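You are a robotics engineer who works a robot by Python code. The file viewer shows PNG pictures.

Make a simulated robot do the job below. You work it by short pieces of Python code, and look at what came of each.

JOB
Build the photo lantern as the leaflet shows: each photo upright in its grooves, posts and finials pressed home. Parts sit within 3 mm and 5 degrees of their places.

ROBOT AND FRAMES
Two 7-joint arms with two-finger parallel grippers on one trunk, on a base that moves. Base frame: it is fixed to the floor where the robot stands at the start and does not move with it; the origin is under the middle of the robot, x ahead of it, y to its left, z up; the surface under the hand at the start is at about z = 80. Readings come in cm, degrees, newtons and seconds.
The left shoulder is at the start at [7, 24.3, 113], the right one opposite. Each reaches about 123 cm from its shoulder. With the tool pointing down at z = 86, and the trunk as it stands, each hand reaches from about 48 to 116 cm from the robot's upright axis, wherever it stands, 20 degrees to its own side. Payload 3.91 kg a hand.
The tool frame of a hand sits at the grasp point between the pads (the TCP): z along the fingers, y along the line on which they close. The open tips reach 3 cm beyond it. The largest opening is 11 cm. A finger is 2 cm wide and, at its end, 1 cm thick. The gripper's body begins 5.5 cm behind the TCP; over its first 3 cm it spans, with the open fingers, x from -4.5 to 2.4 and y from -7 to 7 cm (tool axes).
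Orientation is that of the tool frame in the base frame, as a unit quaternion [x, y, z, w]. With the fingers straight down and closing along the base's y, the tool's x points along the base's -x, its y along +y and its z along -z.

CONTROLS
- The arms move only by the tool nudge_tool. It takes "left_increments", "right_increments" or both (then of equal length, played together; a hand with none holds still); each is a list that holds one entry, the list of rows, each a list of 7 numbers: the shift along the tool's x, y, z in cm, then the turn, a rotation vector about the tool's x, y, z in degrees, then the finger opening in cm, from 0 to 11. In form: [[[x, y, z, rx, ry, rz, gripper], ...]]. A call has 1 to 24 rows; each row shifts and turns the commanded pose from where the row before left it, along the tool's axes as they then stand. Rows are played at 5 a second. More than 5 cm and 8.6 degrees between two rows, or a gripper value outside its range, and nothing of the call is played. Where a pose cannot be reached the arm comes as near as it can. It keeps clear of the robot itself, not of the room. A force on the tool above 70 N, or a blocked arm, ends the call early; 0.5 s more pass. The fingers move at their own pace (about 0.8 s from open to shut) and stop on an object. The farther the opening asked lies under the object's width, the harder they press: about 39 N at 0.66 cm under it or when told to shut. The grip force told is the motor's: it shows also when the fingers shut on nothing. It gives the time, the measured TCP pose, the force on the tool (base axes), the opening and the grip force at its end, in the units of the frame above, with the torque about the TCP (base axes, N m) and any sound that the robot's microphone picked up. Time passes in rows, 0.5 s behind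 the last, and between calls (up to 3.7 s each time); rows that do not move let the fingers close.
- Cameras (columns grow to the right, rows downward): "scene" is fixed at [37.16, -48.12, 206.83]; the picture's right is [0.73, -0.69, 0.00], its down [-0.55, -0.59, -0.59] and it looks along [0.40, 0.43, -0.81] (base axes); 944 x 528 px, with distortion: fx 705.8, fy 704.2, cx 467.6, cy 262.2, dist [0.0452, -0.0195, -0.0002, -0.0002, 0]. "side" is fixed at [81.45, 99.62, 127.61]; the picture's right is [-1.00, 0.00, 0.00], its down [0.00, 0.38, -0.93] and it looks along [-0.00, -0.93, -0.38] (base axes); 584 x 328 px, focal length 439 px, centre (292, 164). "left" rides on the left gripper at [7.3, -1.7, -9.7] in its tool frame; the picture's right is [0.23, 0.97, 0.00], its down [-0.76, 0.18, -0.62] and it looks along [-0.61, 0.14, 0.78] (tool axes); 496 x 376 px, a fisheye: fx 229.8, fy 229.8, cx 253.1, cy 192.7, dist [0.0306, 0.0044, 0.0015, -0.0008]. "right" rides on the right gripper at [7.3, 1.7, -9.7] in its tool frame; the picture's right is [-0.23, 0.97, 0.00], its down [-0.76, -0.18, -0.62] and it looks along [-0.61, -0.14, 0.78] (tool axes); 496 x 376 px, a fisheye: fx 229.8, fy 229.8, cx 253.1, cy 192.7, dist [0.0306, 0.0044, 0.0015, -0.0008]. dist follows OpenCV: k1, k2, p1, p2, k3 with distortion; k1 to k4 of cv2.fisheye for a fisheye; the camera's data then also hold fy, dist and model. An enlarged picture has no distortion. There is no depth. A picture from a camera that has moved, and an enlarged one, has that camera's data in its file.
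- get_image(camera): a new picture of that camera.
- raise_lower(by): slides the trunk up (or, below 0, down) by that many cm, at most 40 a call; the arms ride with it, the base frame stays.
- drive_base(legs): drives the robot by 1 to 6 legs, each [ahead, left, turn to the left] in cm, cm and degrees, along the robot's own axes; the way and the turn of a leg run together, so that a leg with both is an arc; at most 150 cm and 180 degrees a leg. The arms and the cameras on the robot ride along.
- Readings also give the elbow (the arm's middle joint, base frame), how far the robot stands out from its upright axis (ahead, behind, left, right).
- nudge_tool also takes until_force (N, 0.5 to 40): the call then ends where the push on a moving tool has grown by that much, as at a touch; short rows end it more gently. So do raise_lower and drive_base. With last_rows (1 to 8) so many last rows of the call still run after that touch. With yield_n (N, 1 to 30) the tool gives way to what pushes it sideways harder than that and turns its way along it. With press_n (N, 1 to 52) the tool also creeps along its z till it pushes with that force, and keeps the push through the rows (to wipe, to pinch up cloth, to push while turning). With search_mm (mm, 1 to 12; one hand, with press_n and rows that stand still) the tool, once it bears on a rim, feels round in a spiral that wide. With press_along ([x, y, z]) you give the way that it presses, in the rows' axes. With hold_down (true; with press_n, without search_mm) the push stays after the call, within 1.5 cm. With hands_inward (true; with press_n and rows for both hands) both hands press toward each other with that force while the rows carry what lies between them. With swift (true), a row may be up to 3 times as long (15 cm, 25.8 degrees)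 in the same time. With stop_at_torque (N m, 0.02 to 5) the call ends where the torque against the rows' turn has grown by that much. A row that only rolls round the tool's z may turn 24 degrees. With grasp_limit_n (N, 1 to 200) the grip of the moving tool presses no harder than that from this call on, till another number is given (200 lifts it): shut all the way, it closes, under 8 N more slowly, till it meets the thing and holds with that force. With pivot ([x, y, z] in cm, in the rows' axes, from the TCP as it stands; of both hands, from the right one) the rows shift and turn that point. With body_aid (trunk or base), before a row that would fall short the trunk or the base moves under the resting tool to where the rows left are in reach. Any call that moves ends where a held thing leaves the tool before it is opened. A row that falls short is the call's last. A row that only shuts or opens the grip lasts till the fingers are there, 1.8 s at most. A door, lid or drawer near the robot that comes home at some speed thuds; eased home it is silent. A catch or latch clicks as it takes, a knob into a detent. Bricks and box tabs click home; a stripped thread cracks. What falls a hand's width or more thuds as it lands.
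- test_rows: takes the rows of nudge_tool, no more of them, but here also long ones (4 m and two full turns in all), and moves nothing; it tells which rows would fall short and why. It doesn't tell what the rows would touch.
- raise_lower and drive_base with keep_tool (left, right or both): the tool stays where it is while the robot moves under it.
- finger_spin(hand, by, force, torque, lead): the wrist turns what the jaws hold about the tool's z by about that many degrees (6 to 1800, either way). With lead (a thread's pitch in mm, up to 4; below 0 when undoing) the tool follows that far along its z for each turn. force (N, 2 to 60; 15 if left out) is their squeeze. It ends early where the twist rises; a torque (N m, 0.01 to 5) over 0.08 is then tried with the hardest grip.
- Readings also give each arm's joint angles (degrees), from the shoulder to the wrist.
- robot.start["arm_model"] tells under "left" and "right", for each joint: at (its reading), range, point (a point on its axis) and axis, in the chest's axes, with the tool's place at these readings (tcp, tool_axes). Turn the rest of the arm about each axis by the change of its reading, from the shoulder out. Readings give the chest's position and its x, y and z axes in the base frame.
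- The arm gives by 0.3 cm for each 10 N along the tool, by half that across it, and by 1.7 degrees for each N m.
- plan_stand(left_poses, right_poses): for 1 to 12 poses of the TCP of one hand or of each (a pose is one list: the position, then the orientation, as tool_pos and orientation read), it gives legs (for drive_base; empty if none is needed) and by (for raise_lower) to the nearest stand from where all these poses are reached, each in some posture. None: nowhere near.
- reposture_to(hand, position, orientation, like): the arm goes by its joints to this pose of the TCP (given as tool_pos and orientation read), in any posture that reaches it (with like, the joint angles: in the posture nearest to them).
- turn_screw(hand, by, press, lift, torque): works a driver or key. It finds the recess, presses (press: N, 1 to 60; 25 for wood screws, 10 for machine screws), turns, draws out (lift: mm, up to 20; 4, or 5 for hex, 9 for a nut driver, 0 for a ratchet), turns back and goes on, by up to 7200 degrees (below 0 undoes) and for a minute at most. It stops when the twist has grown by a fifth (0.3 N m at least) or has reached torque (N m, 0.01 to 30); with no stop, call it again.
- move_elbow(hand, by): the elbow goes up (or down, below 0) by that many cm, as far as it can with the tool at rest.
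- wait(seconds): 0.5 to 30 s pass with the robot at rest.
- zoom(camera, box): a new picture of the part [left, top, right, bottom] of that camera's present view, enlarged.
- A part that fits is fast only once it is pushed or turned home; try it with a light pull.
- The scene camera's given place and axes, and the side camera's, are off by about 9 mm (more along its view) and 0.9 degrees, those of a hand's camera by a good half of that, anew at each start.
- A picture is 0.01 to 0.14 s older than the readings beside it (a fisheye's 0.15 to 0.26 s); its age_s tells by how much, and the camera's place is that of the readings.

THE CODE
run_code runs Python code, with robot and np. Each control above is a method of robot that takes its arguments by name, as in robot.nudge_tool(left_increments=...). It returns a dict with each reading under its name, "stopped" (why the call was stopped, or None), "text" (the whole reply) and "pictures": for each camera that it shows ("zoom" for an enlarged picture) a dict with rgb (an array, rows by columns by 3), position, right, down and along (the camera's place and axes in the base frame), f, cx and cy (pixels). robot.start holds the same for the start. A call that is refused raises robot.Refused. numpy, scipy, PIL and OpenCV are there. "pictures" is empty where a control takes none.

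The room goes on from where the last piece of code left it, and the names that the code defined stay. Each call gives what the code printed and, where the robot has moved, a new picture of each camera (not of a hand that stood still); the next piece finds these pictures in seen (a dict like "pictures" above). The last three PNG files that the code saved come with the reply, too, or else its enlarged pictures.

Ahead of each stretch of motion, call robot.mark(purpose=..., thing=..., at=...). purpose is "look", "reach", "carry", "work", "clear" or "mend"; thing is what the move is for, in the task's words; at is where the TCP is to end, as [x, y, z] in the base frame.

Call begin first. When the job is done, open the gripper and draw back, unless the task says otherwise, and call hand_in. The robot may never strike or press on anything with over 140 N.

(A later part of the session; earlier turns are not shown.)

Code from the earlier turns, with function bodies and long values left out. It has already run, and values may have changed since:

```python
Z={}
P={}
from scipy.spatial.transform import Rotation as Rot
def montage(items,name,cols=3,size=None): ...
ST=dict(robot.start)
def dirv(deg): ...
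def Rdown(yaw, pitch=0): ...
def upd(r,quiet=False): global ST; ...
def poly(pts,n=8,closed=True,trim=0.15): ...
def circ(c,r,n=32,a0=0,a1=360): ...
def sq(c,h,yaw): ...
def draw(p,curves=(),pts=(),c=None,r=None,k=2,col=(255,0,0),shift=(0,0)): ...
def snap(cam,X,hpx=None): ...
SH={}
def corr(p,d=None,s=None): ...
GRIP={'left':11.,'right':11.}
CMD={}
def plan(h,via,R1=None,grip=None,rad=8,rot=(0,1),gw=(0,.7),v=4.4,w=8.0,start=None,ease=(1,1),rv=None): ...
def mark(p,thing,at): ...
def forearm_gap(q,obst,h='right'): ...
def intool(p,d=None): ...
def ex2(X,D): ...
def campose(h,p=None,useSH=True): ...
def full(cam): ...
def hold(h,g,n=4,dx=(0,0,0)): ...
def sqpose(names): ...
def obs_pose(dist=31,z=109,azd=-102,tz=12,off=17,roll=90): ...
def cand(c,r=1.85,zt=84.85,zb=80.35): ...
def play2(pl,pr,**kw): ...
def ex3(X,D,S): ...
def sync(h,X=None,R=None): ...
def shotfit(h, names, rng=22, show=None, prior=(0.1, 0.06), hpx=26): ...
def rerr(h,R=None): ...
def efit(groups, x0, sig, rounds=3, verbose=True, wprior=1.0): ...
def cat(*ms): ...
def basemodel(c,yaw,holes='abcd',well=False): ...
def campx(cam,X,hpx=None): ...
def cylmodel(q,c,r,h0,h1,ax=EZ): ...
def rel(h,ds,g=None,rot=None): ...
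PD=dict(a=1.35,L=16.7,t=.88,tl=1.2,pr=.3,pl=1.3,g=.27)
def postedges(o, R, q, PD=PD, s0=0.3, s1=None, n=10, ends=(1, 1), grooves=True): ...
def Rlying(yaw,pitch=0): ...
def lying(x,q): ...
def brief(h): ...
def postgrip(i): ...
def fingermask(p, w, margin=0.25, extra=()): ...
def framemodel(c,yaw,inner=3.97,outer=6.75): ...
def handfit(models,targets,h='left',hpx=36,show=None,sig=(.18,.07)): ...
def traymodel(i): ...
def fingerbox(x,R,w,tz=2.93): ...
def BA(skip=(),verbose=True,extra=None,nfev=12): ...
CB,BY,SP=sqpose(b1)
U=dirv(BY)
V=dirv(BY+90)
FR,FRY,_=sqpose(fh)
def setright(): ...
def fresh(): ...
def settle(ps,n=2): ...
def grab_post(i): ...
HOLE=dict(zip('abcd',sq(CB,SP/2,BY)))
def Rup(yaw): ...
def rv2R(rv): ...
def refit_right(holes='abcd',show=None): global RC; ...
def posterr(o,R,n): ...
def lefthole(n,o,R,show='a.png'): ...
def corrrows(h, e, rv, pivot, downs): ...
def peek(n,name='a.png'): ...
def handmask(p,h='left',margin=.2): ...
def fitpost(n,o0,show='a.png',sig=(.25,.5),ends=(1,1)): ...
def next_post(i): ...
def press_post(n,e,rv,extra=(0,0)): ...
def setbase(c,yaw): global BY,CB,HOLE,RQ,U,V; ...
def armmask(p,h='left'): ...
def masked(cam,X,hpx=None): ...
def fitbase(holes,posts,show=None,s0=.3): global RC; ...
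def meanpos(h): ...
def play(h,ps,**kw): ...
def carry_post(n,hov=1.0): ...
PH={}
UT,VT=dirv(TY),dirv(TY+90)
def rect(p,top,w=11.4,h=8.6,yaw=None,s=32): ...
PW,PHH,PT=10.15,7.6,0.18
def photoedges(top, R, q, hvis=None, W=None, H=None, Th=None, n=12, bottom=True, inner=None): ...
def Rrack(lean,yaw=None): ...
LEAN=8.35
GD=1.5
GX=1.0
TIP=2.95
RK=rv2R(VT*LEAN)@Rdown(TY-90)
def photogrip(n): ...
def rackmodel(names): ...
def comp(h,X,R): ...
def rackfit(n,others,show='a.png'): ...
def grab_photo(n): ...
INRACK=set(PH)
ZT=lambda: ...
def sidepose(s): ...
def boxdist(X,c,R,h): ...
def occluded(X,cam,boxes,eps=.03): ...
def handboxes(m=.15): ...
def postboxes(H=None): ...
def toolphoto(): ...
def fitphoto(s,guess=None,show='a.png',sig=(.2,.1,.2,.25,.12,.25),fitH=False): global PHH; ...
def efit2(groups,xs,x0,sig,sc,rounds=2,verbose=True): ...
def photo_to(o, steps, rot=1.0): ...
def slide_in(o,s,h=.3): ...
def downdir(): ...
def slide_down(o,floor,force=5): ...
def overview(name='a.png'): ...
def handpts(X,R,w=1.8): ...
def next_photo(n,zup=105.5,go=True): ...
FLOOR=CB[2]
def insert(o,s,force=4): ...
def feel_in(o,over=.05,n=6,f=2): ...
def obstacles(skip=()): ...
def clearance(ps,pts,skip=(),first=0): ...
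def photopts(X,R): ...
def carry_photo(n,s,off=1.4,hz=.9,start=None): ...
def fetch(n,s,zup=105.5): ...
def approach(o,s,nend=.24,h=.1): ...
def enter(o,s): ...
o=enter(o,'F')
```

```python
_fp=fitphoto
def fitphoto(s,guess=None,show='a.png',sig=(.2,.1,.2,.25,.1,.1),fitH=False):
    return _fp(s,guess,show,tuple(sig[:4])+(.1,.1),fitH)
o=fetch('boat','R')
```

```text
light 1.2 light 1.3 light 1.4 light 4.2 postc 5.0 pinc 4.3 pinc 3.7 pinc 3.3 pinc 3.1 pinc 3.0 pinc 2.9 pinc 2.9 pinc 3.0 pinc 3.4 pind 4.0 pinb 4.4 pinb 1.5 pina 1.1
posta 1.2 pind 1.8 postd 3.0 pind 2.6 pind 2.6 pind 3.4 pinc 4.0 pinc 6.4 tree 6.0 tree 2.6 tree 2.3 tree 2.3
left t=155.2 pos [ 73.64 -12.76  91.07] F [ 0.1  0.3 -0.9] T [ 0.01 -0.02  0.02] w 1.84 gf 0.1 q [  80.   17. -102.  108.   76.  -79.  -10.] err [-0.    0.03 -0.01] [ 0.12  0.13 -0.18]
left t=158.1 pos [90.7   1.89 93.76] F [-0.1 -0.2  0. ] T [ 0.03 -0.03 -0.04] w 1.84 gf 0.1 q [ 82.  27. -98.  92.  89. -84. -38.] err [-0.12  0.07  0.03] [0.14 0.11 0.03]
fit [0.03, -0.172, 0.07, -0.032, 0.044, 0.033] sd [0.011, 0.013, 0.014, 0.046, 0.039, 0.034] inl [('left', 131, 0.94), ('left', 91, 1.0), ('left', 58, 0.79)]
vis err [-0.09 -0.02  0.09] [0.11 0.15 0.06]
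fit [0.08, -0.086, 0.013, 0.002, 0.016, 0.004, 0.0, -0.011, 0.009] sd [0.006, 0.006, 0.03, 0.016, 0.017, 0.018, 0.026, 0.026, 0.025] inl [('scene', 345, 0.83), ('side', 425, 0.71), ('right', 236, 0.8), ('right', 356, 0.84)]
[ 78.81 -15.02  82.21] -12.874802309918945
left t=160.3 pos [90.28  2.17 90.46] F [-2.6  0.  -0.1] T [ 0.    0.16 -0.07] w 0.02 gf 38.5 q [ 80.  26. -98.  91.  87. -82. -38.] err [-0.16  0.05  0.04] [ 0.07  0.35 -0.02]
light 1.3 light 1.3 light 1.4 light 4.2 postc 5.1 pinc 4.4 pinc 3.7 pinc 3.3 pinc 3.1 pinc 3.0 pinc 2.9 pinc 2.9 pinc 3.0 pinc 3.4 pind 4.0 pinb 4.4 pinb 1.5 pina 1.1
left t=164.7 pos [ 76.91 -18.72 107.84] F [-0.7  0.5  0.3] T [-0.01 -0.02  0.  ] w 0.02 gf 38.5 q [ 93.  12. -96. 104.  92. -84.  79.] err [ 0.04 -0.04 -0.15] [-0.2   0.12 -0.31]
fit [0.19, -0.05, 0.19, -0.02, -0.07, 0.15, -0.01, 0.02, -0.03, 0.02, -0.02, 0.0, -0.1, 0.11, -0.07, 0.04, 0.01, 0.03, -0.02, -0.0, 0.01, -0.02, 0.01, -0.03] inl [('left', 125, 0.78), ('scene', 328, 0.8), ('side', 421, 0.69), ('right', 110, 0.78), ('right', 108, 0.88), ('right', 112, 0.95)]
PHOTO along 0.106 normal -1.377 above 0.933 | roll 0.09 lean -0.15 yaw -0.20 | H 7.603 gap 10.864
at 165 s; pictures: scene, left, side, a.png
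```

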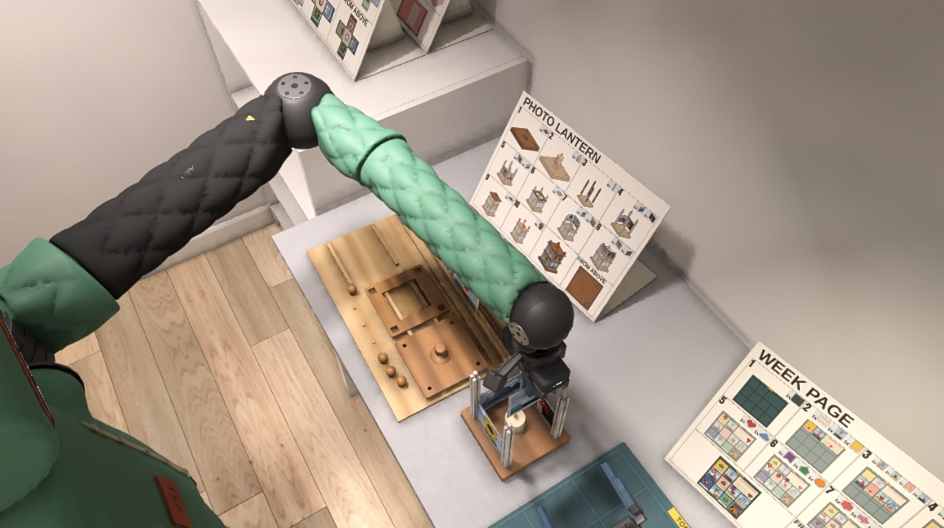

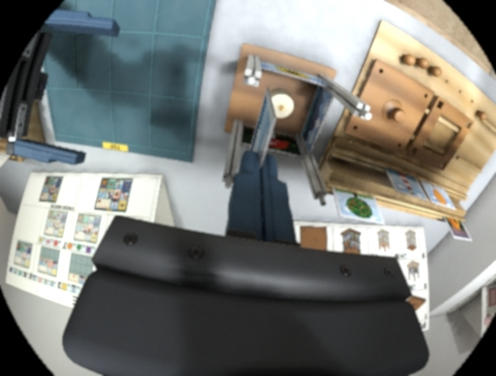

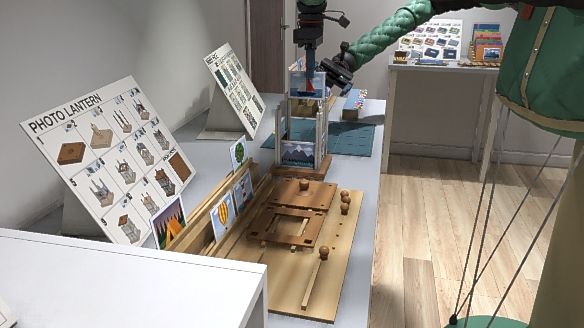

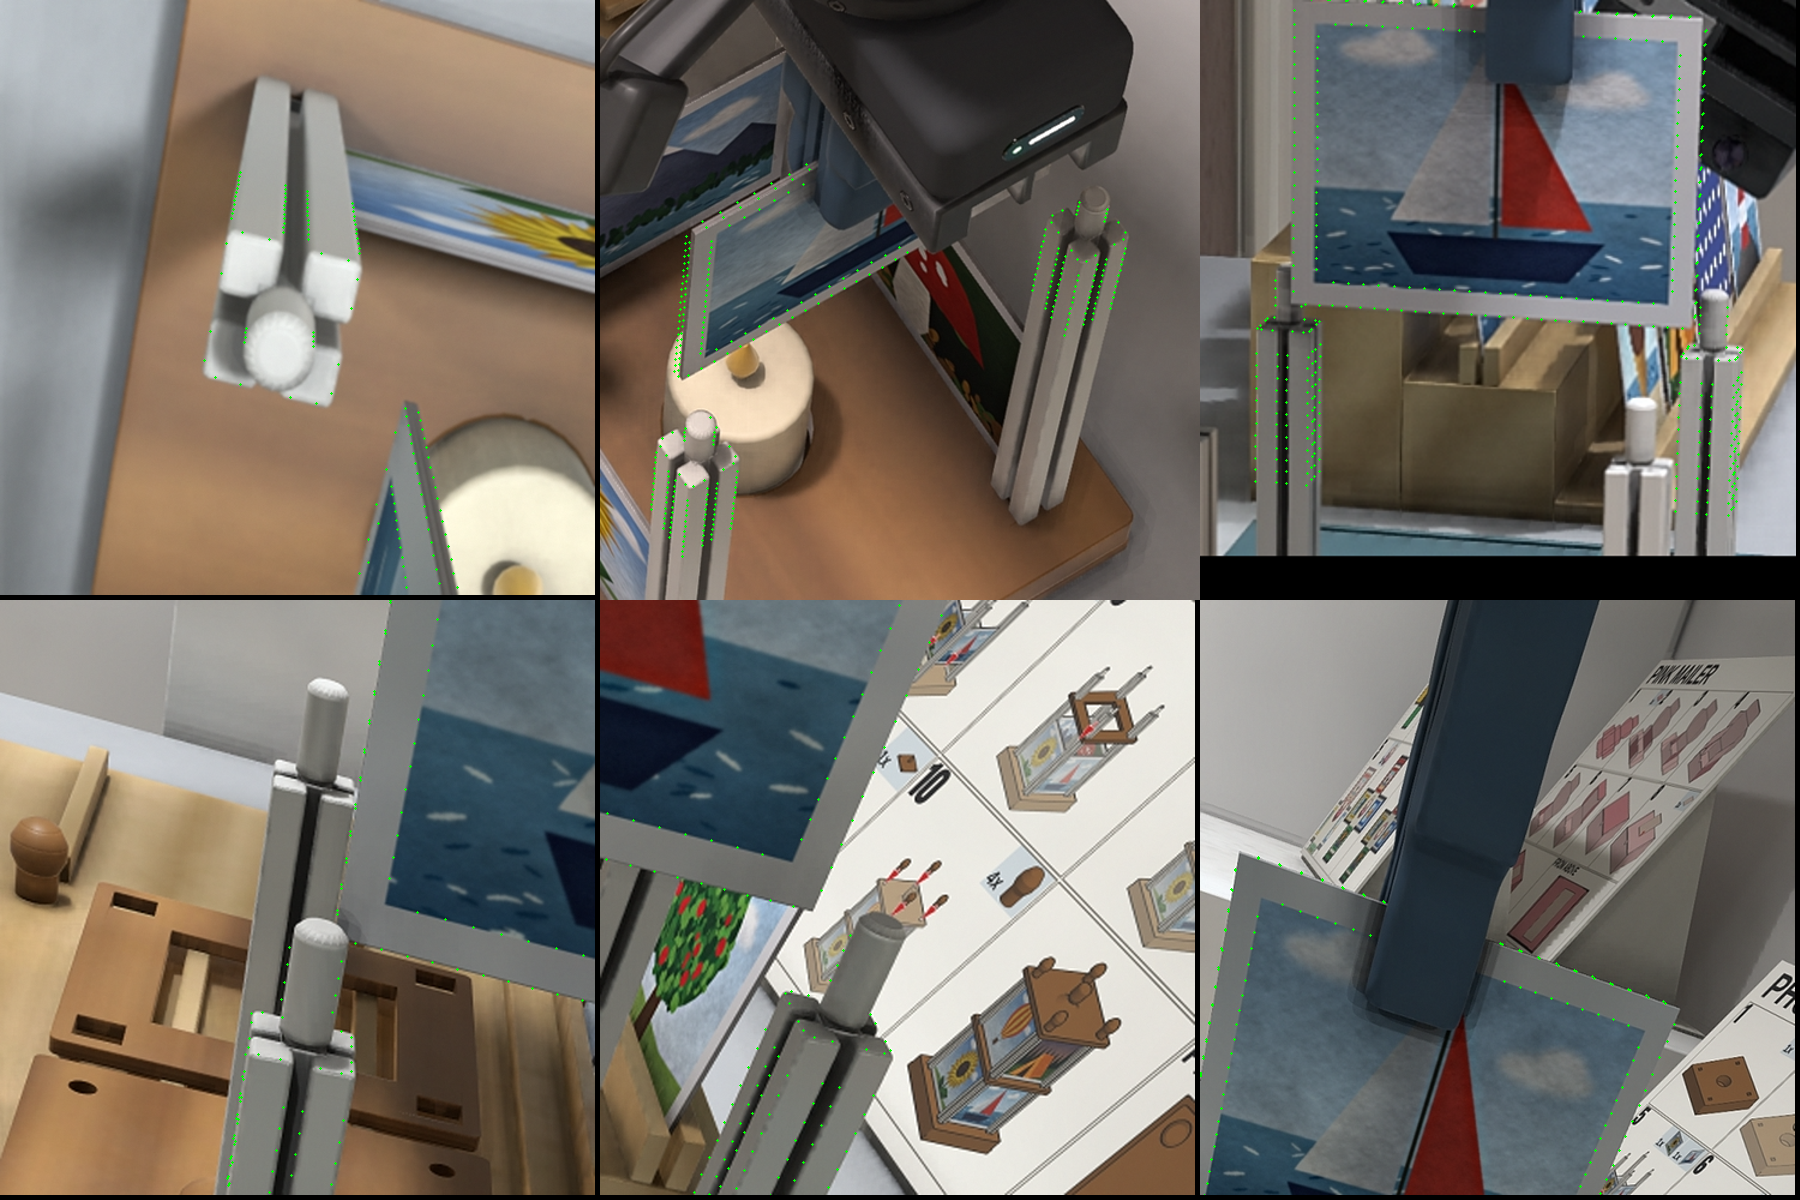

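```python
def seat(o,s):
    o=approach(o,s)
    o=enter(o,s)
    if o['z']<-.15:
        slide_down(o,FLOOR);overview('b.png')
    return o
o=seat(o,'R')
```

```text
left t=165.9 pos [ 76.73 -19.8  107.04] F [0.3 0.7 0.3] T [ 0.01  0.03 -0.01] w 0.02 gf 38.9 q [ 93.  11. -96. 103.  91. -84.  79.] err [ 0.04  0.02 -0.12] [-0.4   0.24 -0.46]
fit [0.08, -0.1, 0.15, -0.02, -0.09, 0.07, -0.0, 0.02, -0.03, 0.01, 0.01, 0.01, -0.01, 0.13, -0.02, 0.01, 0.01, 0.01, -0.01, -0.01, -0.0, -0.01, -0.01, -0.02] inl [('left', 165, 0.75), ('scene', 281, 0.9), ('side', 414, 0.87), ('right', 120, 0.83), ('right', 113, 0.94), ('right', 94, 0.86)]
PHOTO along -0.109 normal -0.300 above 0.057 | roll 0.07 lean -0.20 yaw -0.23 | H 7.606 gap 10.879
left t=168.4 pos [ 76.57 -20.16 106.62] F [-1.1  0.   0.1] T [0.03 0.   0.06] w 0.02 gf 38.2 q [ 93.  10. -96. 103.  91. -84.  80.] err [ 0.03 -0.05 -0.47] [-0.37  0.17 -0.42]
sank 0.34551707962199885
fit [0.13, -0.14, 0.06, -0.03, -0.1, 0.06, 0.0, 0.02, -0.03, 0.02, 0.01, 0.01, -0.06, 0.17, -0.07, 0.01, 0.01, 0.01, -0.0, -0.01, 0.0, -0.01, -0.01, -0.02] inl [('left', 166, 0.71), ('scene', 244, 0.95), ('side', 416, 0.88), ('right', 123, 0.88), ('right', 108, 0.92), ('right', 85, 0.88)]
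PHOTO along -0.019 normal 0.051 above -0.319 | roll 0.07 lean -0.10 yaw -0.18 | H 7.606 gap 10.887
left t=176.2 pos [ 76.74 -20.02  91.18] F [-0.6 -0.2 -0.3] T [ 0.    0.05 -0.03] w 0.02 gf 38.4 q [  84.    9. -104.   99.   81.  -76.   79.] err [0.09 0.05 0.45] [-0.44  0.19 -0.54]
  >> ["stopped in row 14 (left hand): the force on the tool changed by as much as was asked; the commanded pose now lies on the row's line, as far along as the tool got"]
went 15.398585818731988 of 15.499607343947133
at 176 s; pictures: scene, left, side, a.png, b.png
```

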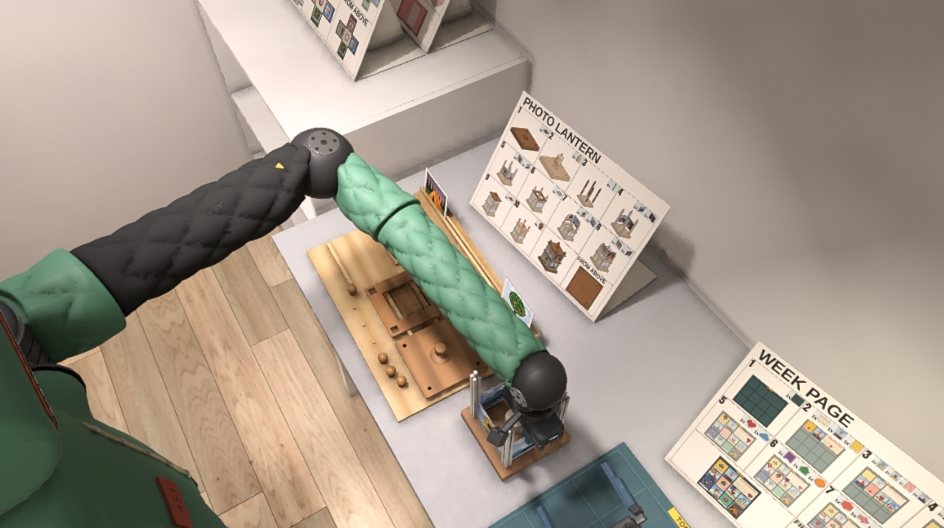

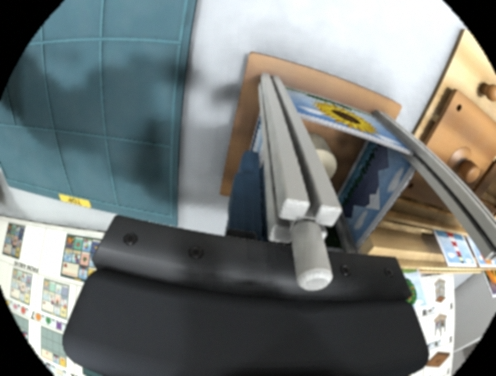

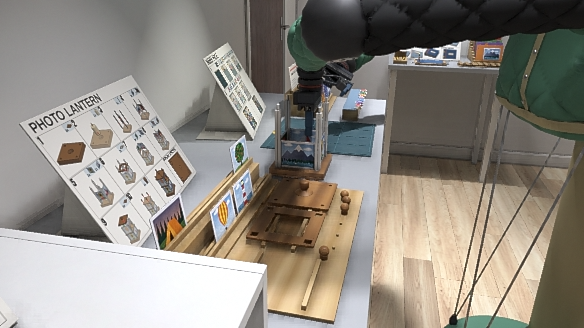

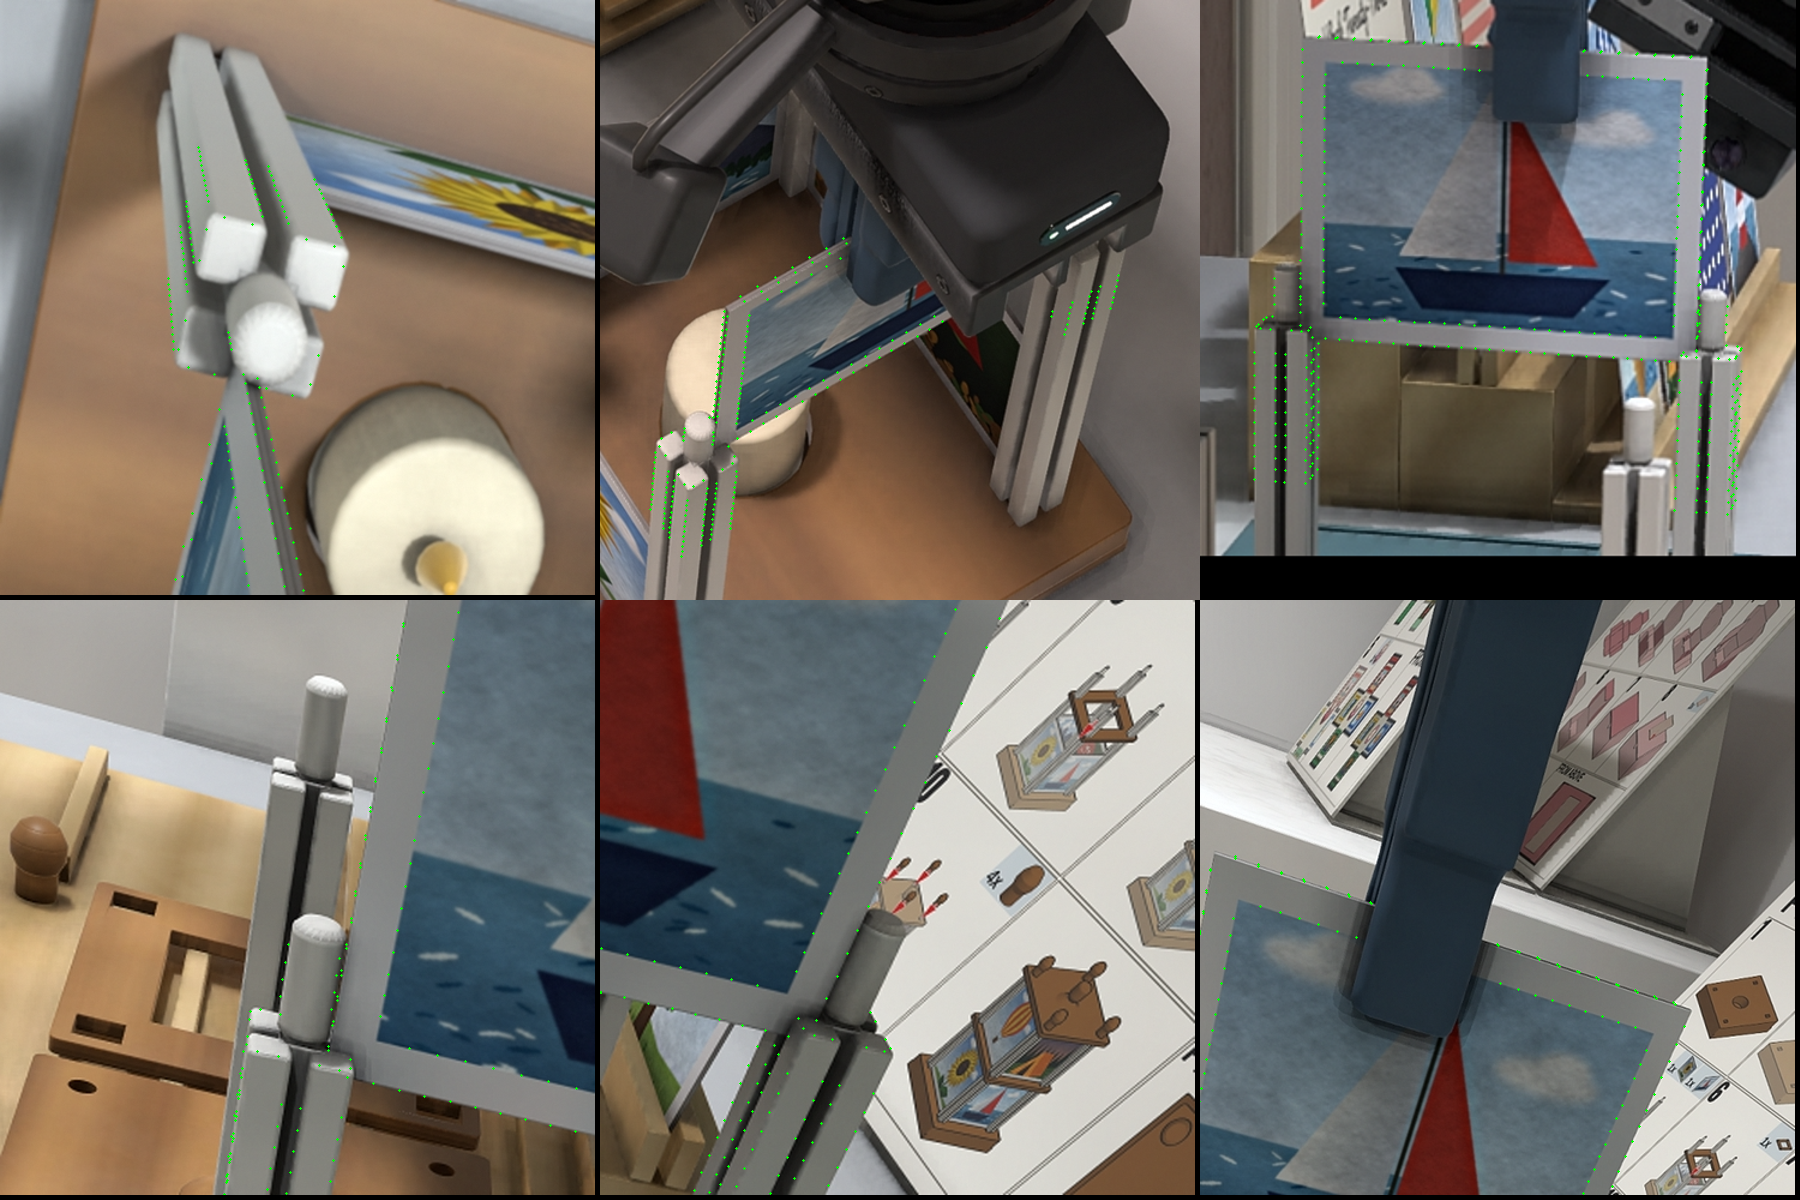

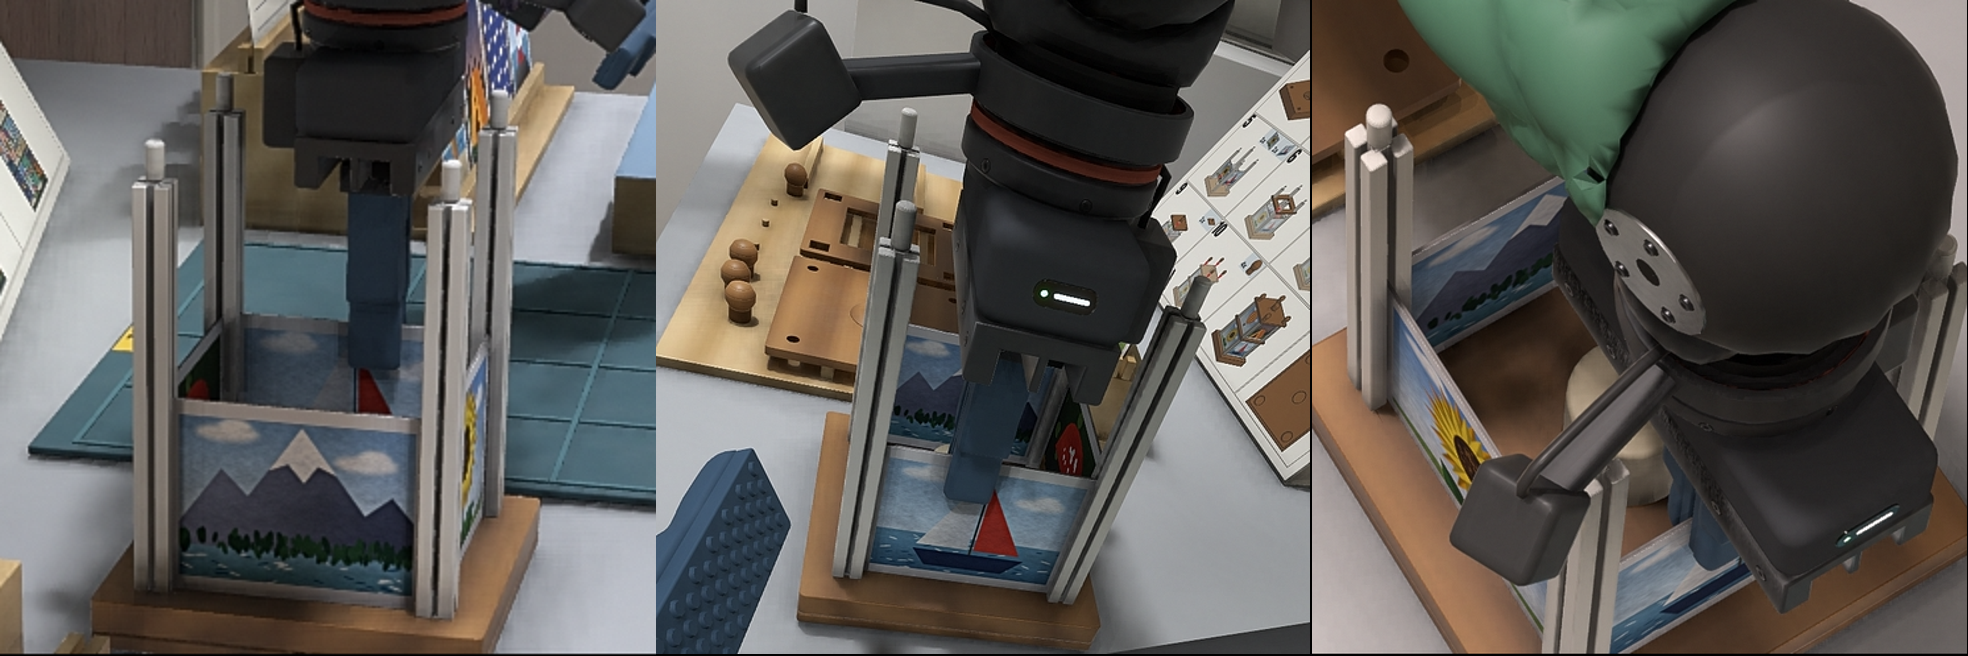

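```python
FD=dict(out=6.75,inn=3.95,h=.78,t=.5)
def frameedges(c,R,q,FD=FD,n=12,inner=True,round_holes=False):
    # c: centre of top face
    cc=R.T@(q['position']-c);W=lambda pts:[c+R@np.array(p,float) for p in pts];ms=[]
    S=lambda h,x0=0,y0=0,z=0:[(x0+a*h,y0+b*h,z) for a,b in((-1,-1),(1,-1),(1,1),(-1,1))]
    ms.append(poly(W(S(FD['out'])),n,trim=.07))
    if inner: ms.append(poly(W(S(FD['inn'])),n,trim=.07))
    for a,b,_ in S(SP/2):
        if round_holes:
            X,Tn=circ([a,b,0],FD['h'],20);ms.append((c+X@R.T,Tn@R.T))
        else: ms.append(poly(W(S(FD['h'],a,b)),5))
    o=FD['out']
    for i in(0,1):
        for s in(-1,1):
            if s*cc[i]>o:
                e=[[0,0,-FD['t']],[0,0,-FD['t']]];e[0][i]=e[1][i]=s*o;e[0][1-i]=-o;e[1][1-i]=o;ms.append(poly(W(e),n,False,.07))
    return cat(*ms)
pics=[Z['mid'],Z['sroof']]
f=lambda x,q:(q,*frameedges(FR+x[:3],Rup(FRY+x[3]),q,dict(out=x[4],inn=x[5],h=x[6],t=x[7])))
x=efit([(p,lambda x,q=corr(p):f(x,q)) for p in pics],[0,0,0,0,6.75,3.95,.78,.5],[.03,.03,.03,.1,.1,.04,.02,.08])
montage([draw(p,pts=[f(x,corr(p))[1]],k=k) for p,k in zip(pics,(1,1.6))],'b.png',2)
FD.update(out=x[4],inn=x[5],h=x[6],t=x[7]);FR=FR+x[:3];FRY+=x[3]
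BAR=(FD['out']+FD['inn'])/2;FZ=TIP-FD['t']-.35
GF=FR+BAR*dirv(FRY+90)-1.0*dirv(FRY)+[0,0,FZ];RF=Rdown(FRY);print(GF)
x,R=CMD['left'];up=x.copy();up[2]=105.5;pre=GF+[0,0,3.0]
GRIP['left']=1.8;ps=plan('left',[up,pre+[0,0,17]-3*V,pre+[0,0,4],pre],RF,4.4,rad=[4.5,9,2],rot=(.3,.8),gw=(.4,.8));GRIP['left']=0
clearance([(x,R,0)]+ps,handpts)
mark('clear','photo',up)
play('left',rel('left',[[0,0,0]],1.8))
mark('reach','middle frame',GF)
play('left',settle(ps))
xv,Rv=handfit(lambda q:cat(frameedges(FR,Rup(FRY),q),circ(P['roofhole_a'],.38)),[P['frh_d'],P['frh_a'],FR+4*dirv(FRY+90)-3*dirv(FRY),P['frh_b']],show='a.png',hpx=42)
print('vis err',xv-CMD['left'][0],rerr('left'))
```

```text
fit [0.007, 0.016, 0.018, 0.063, 6.8, 3.994, 0.755, 0.501] sd [0.006, 0.006, 0.007, 0.047, 0.007, 0.008, 0.006, 0.023] inl [('scene', 200, 0.91), ('side', 200, 0.93)]
[82.68 25.8  84.36]
postb 1.2 pina 1.8 posta 3.2 posta 3.3 pina 4.0 pind 3.6 pind 3.3 pind 4.1 pind 7.6 pind 11.7 postd 15.8 light 16.4 light 15.9 ball 14.2 ball 12.5 ball 11.7 ball 10.6 ball 9.9
left t=176.8 pos [ 76.68 -20.    91.03] F [-0.3 -1.  -0.6] T [ 0.02 -0.01 -0.04] w 1.85 gf 0.1 q [  84.    9. -104.   99.   81.  -76.   79.] err [-0.02  0.02 -0.21] [-0.49  0.26  0.02]
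left t=181.3 pos [82.6  25.82 87.41] F [0.1 0.3 0.1] T [-0.04  0.   -0.02] w 4.35 gf 0.2 q [  83.   52. -107.  110.   77.  -71.   47.] err [-0.04 -0.1   0.03] [ 0.03 -0.06 -0.38]
fit [-0.113, 0.091, 0.06, -0.007, 0.009, 0.079] sd [0.016, 0.02, 0.015, 0.063, 0.053, 0.032] inl [('left', 36, 0.72), ('left', 64, 0.62), ('left', 37, 0.78), ('left', 41, 0.98)]
vis err [-0.13 -0.11  0.06] [ 0.03 -0.05 -0.3 ]
at 181 s; pictures: scene, left, side, b.png, a.png
```

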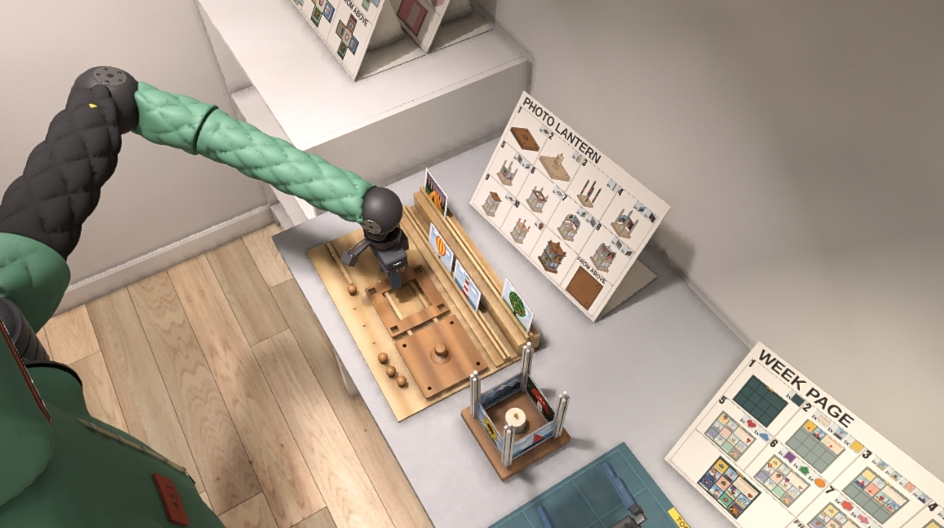

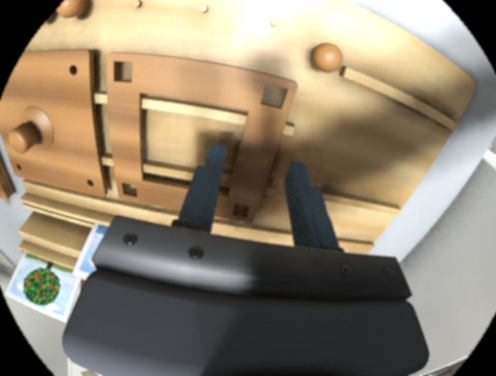

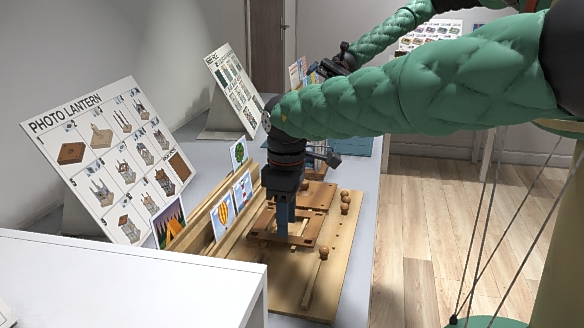

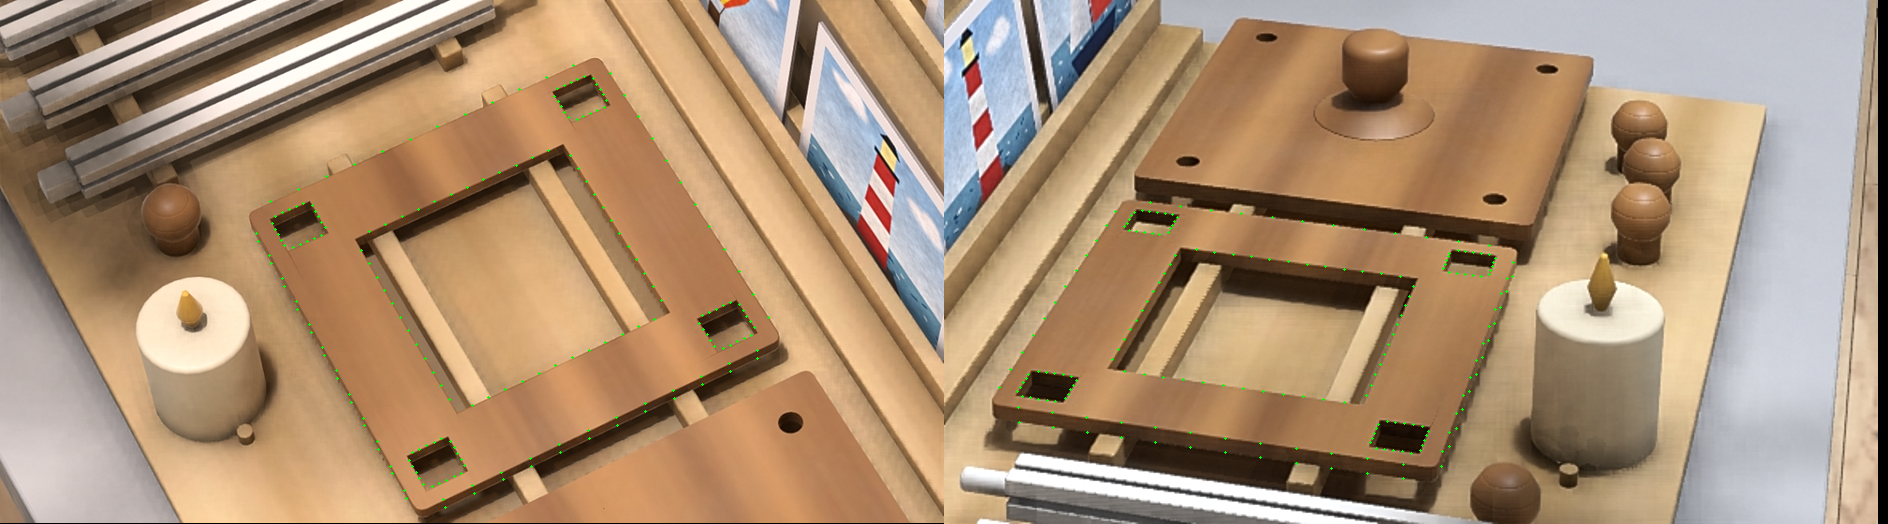

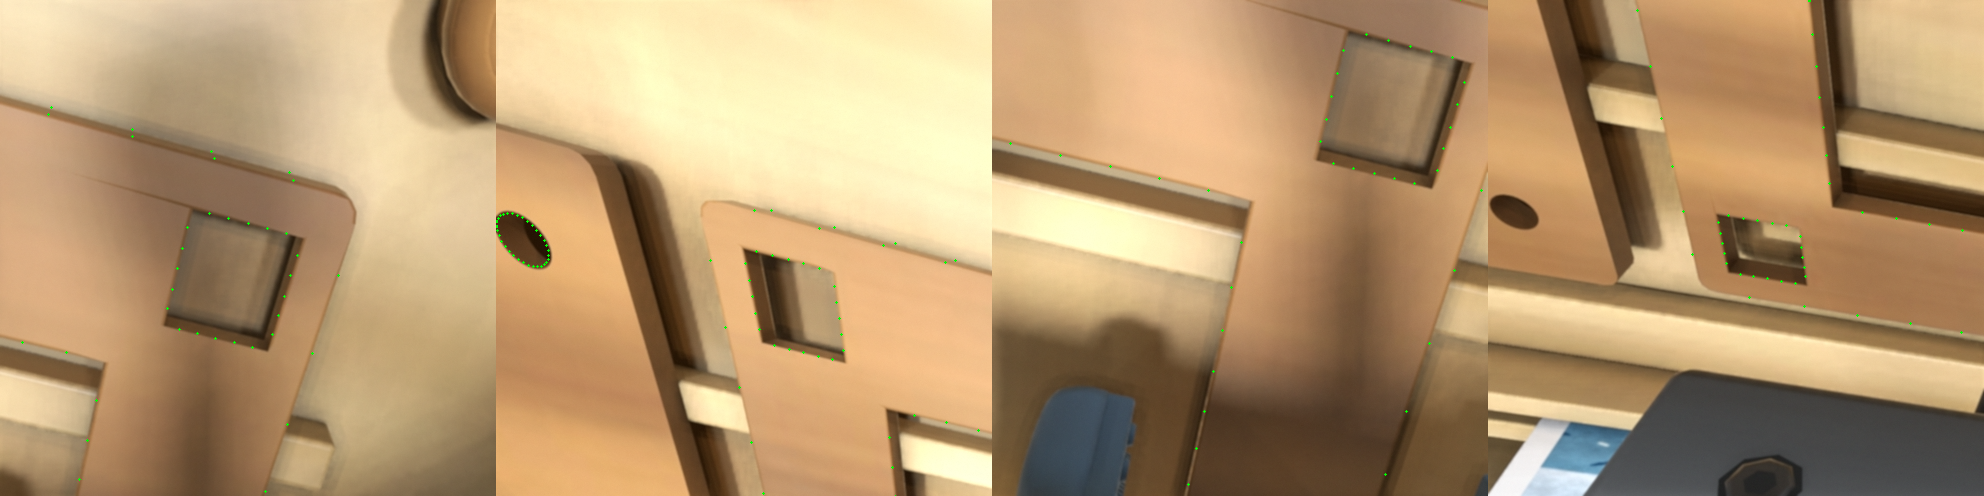

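```python
fitbase('','abcd',s0=9.5)
g,Rg=comp('left',GF,RF)
ps=plan('left',[g+[0,0,1.8],g],Rg,rad=1,v=1.8,rot=(0,.4))+[(g,Rg,4.4)]+[(g,Rg,1.9)]*4
play('left',ps)
CMD['left']=(GF.copy(),CMD['left'][1]);x,R=CMD['left']
OFF=RF.T@(FR-GF)
def framepts(X,R):
    c=X+R@OFF;return np.array([c+R@[a,b,z] for a in np.linspace(-6.8,6.8,12) for b in np.linspace(-6.8,6.8,12) for z in(0,.5)])
Rt=Rdown(BY);ctr=CB.copy();ctr[2]=ZT()+PD['pl']+.9+FD['t'];t=ctr-Rt@OFF
top=x.copy();top[2]=t[2]+2.2
ps=plan('left',[top-3*V,t+[0,0,2.4],t],Rt,rad=[11,2.2],rot=(.2,.8))
clearance([(x,R,0)]+ps,framepts)
end=t.copy();end[2]=CB[2]+PHH+FD['t']+FZ
mark('carry','middle frame',end)
play('left',settle(ps))
def fitplate(c0,R0,D,inner=True,rh=False,show='a.png',s0=11.5,sig=(.2,.2,.2,.6,.6,.25),extra_boxes=()):
    key=('left',ST['clock']);SH.pop(key,None);zt=np.array([0,0,PD['L']+.03])
    pics=[snap('left',HOLE[n]+zt+[0,0,1.5],32) for n in 'ad']+[armmask(snap('scene',CB+zt+[0,0,1],48)),armmask(snap('side',CB+zt,30))]+[snap('right',HOLE[n]+zt+[0,0,1],36) for n in 'ab']
    cams=['left','scene','side','right'];s0_={p['cam']:SH.get(p['shot'],np.zeros(6)) if p['cam']=='right' else np.zeros(6) for p in pics}
    plate=lambda x:(c0+x[:3],rv2R(x[3:6])@R0)
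    lant=lambda x:(CB+[x[6],x[7],.03+x[9]],BY+x[8])
    def cam(x,p): i=10+3*cams.index(p['cam']);return corr(p,None,s0_[p['cam']]+np.r_[x[i:i+3],0,0,0])
    def model(x,q0):
        c,y=lant(x);return cat(frameedges(*plate(x),q0,D,n=30,inner=inner,round_holes=rh),*[postedges(o,Rup(y),q0,s0=s0,n=10,ends=(0,1)) for o in sq(c,SP/2,y)])
    sg=np.r_[sig,.05,.05,.15,.03,[.15]*3,[.04]*9];x=np.zeros(22)
    for rnd in range(2):
        c,Rp=plate(x);m=c-Rp[:,2]*D['t']/2;o_,i_,h_=D['out'],(D['inn'] if inner else 0),D['h'];e=SP/2-h_;th=D['t']/2
        slabs=[(m+Rp@[s*(e+i_)/2,0,0],Rp,((e-i_)/2+.02,o_,th)) for s in(-1,1)]+[(m+Rp@[0,s*(e+i_)/2,0],Rp,(o_,(e-i_)/2+.02,th)) for s in(-1,1)]
        e2=SP/2+h_;slabs+=[(m+Rp@[s*(e2+o_)/2,0,0],Rp,((o_-e2)/2,o_,th)) for s in(-1,1)]+[(m+Rp@[0,s*(e2+o_)/2,0],Rp,(o_,(o_-e2)/2,th)) for s in(-1,1)]
        slabs+=[(m+Rp@[s*SP/2,0,0],Rp,(h_+.05,e,th)) for s in(-1,1)]+[(m+Rp@[0,s*SP/2,0],Rp,(e,h_+.05,th)) for s in(-1,1)]
        boxes=handboxes()+postboxes()+slabs+list(extra_boxes);gs=[]
        for p in pics:
            q0=cam(x,p);X,Tn=model(x,q0);k=~occluded(X,q0['position'],boxes)
            gs.append((p,lambda y,p=p,q0=q0,k=k:(cam(y,p),*[m_[k] for m_ in model(y,q0)])))
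        x=efit2(gs,x,np.zeros(22),sg,1.0 if rnd==0 else .25,rounds=2,verbose=rnd==1)
    SH[key]=np.r_[x[10:13],0,0,0];c,Rp=plate(x);cl,y=lant(x);e=c-Rp[:,2]*D['t']-cl-[0,0,PD['L']];rv=np.degrees(Rot.from_matrix(Rp@Rup(y).T).as_rotvec())
    print('PLATE u %.3f v %.3f bottom above post tops %.3f | tilt u %.2f v %.2f yaw %.2f'%(e@U,e@V,e[2],rv@U,rv@V,rv[2]))
    if show:
        ims=[]
        for (p,f),cc,r,k in zip(gs,(None,None,CB+zt,CB+zt,None,None),(0,0,300,200,0,0),(1.2,1.2,1,1.5,1.2,1.2)):
            q,X,_=f(x);i=10+3*cams.index(p['cam']);pp=p if p['cam']=='left' else dict(p,position=p['position']+x[i:i+3])
            ims.append(draw(pp,pts=[X],c=cc,r=r,k=k))
        montage(ims,show,3)
    return dict(e=e,rv=rv,c=c,R=Rp)
def toolplate(OFF):
    xv,Rv=campose('left');return xv+Rv@OFF,np.c_[-Rv[:,0],Rv[:,1],-Rv[:,2]]
o=fitplate(*toolplate(OFF),FD)
```

```text
fit [0.045, -0.002, -0.031, -0.003, 0.002, -0.017, -0.003, -0.004, 0.007] sd [0.009, 0.008, 0.033, 0.017, 0.018, 0.018, 0.026, 0.026, 0.025] inl [('scene', 339, 0.86), ('side', 4, 0.25), ('right', 234, 0.77), ('right', 372, 0.81)]
[ 78.85 -15.02  82.21] -12.905898732152556
left t=183.7 pos [82.63 25.94 84.16] F [-0.3 -0.1  0.2] T [-0.02  0.01 -0.01] w 2.66 gf 32.2 q [  80.   52. -107.  108.   75.  -68.   47.] err [-0.1  -0.03 -0.14] [-0.18 -0.28 -0.06]
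light 4.0 light 4.3 light 4.9 light 6.0 light 8.8 light 11.5 pind 11.0 pind 7.2 pind 4.0 pinc 3.2 pinc 3.2 pind 3.3 pina 2.0 pina 0.9
left t=187.4 pos [ 79.18  -9.37 102.9 ] F [ 0.  -0.2 -0.4] T [0.03 0.   0.02] w 2.66 gf 32.0 q [ 90.  21. -99. 108.  87. -81.  74.] err [ 0.12  0.08 -0.18] [-0.28  0.12 -0.48]
fit [-0.04, 0.06, 0.31, 0.04, 0.08, -0.12, 0.02, -0.0, 0.01, -0.0, -0.1, 0.11, 0.23, 0.01, -0.0, 0.02, -0.01, 0.01, 0.0, -0.0, -0.02, -0.04] inl [('left', 75, 0.84), ('left', 83, 0.47), ('scene', 465, 0.99), ('side', 666, 0.89), ('right', 273, 0.84), ('right', 293, 0.95)]
PLATE u 0.010 v 0.047 bottom above post tops 2.413 | tilt u -0.28 v 0.14 yaw -0.61
at 187 s; pictures: scene, left, side, a.png
```

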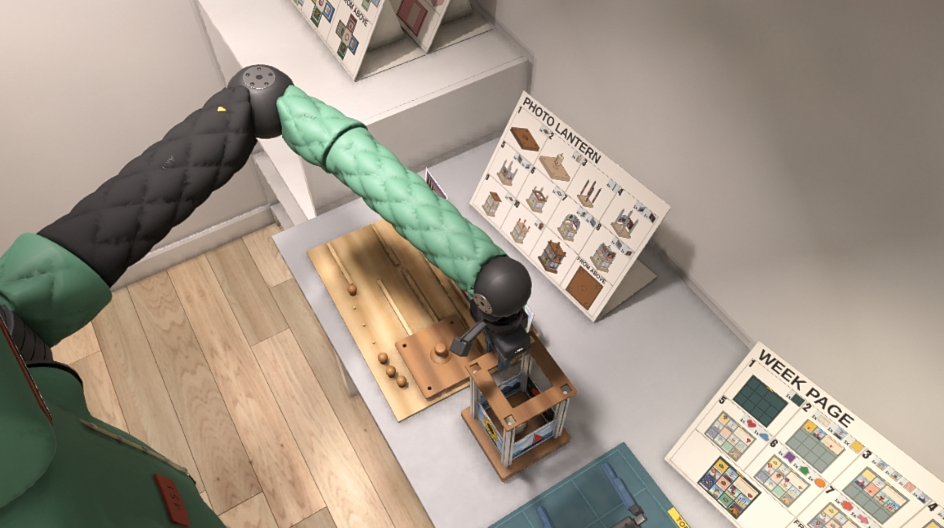

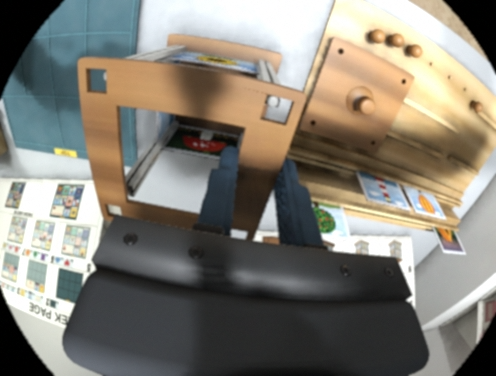

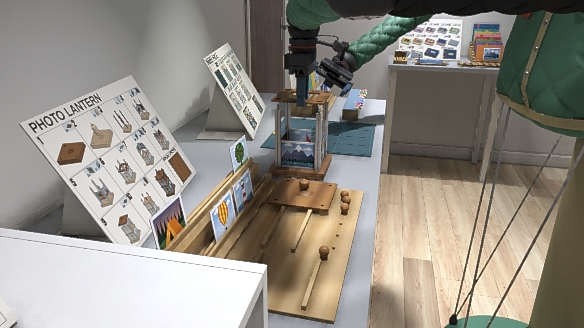

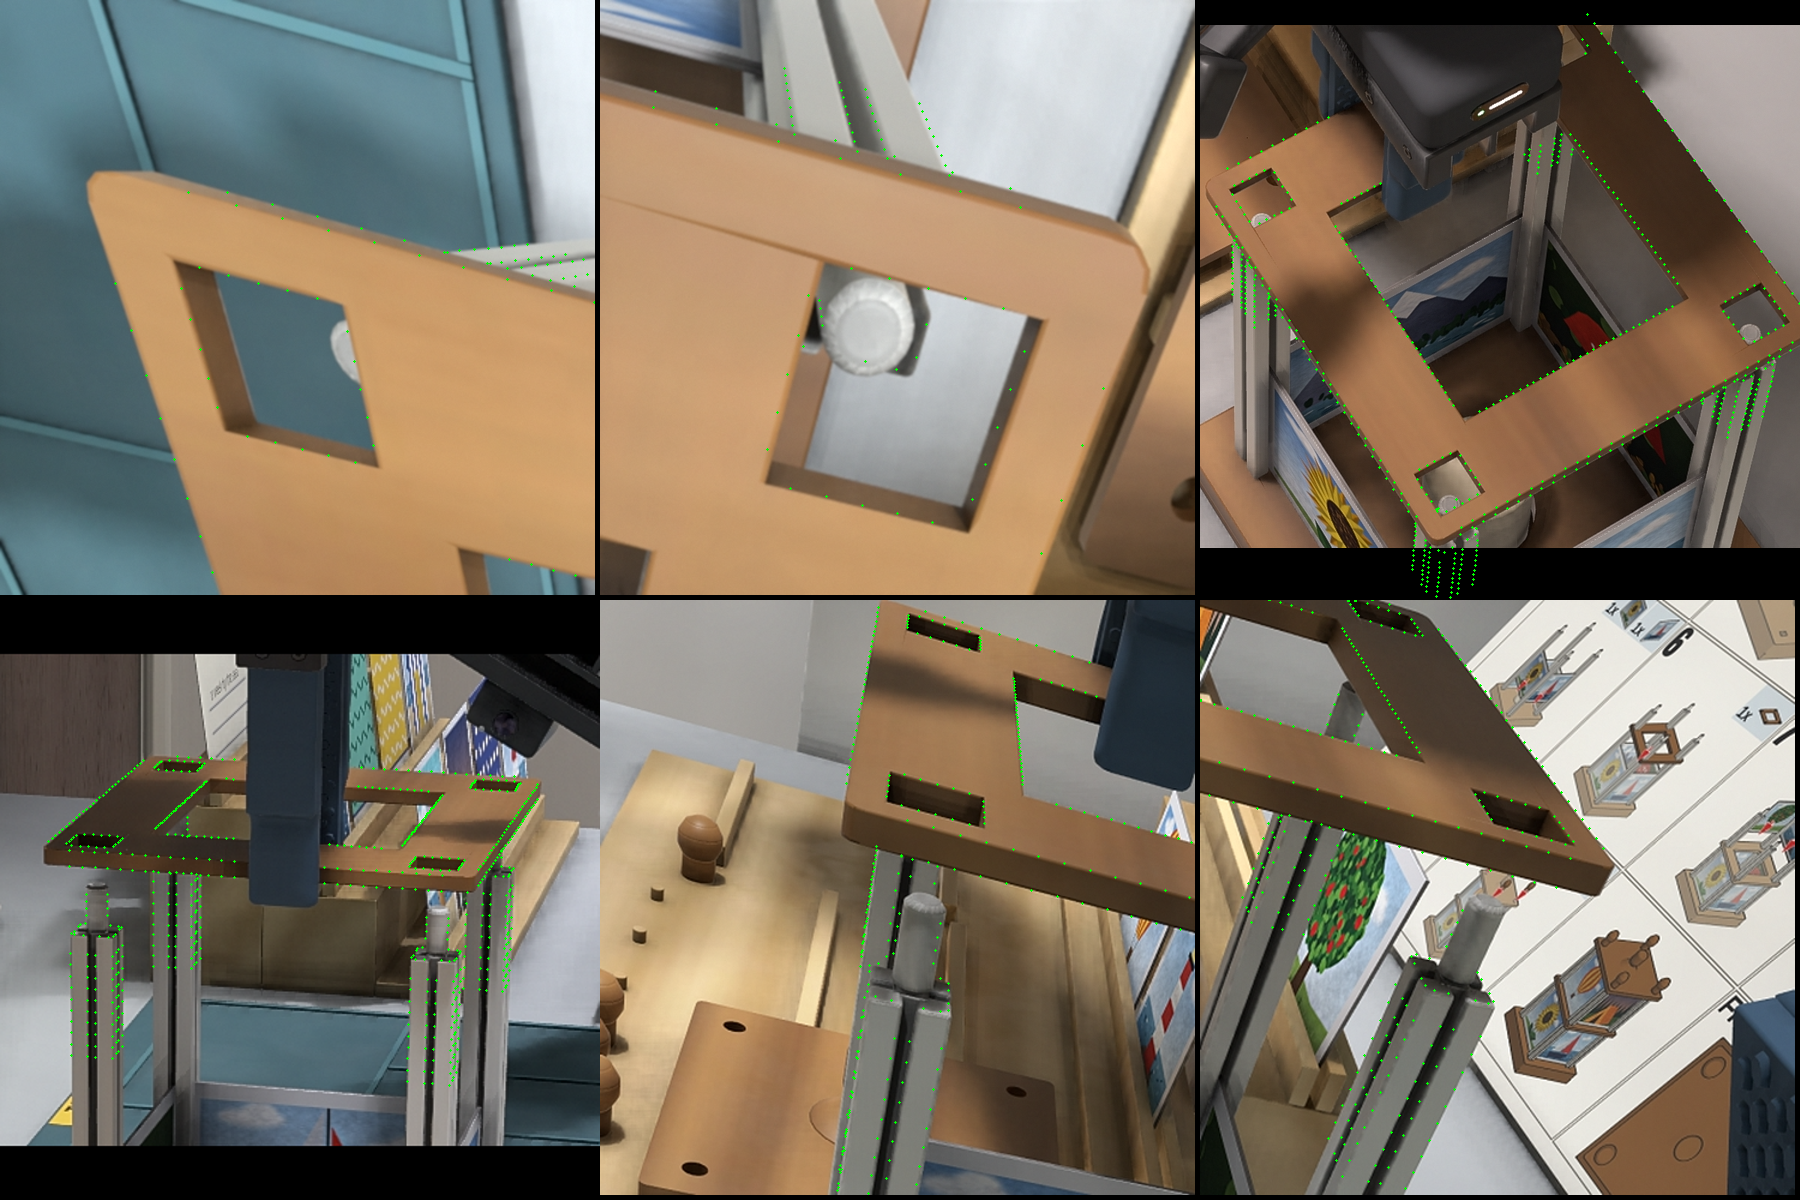

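```python
import inspect
overview('a.png')
print(o)
```

```text
{'e': array([0.02, 0.04, 2.41]), 'rv': array([-0.24,  0.2 , -0.61]), 'c': array([ 78.9 , -14.98, 100.94]), 'R': array([[ 0.97,  0.23,  0.  ],
       [-0.23,  0.97,  0.  ],
       [-0.  , -0.  ,  1.  ]])}
at 187 s; pictures: a.png
```

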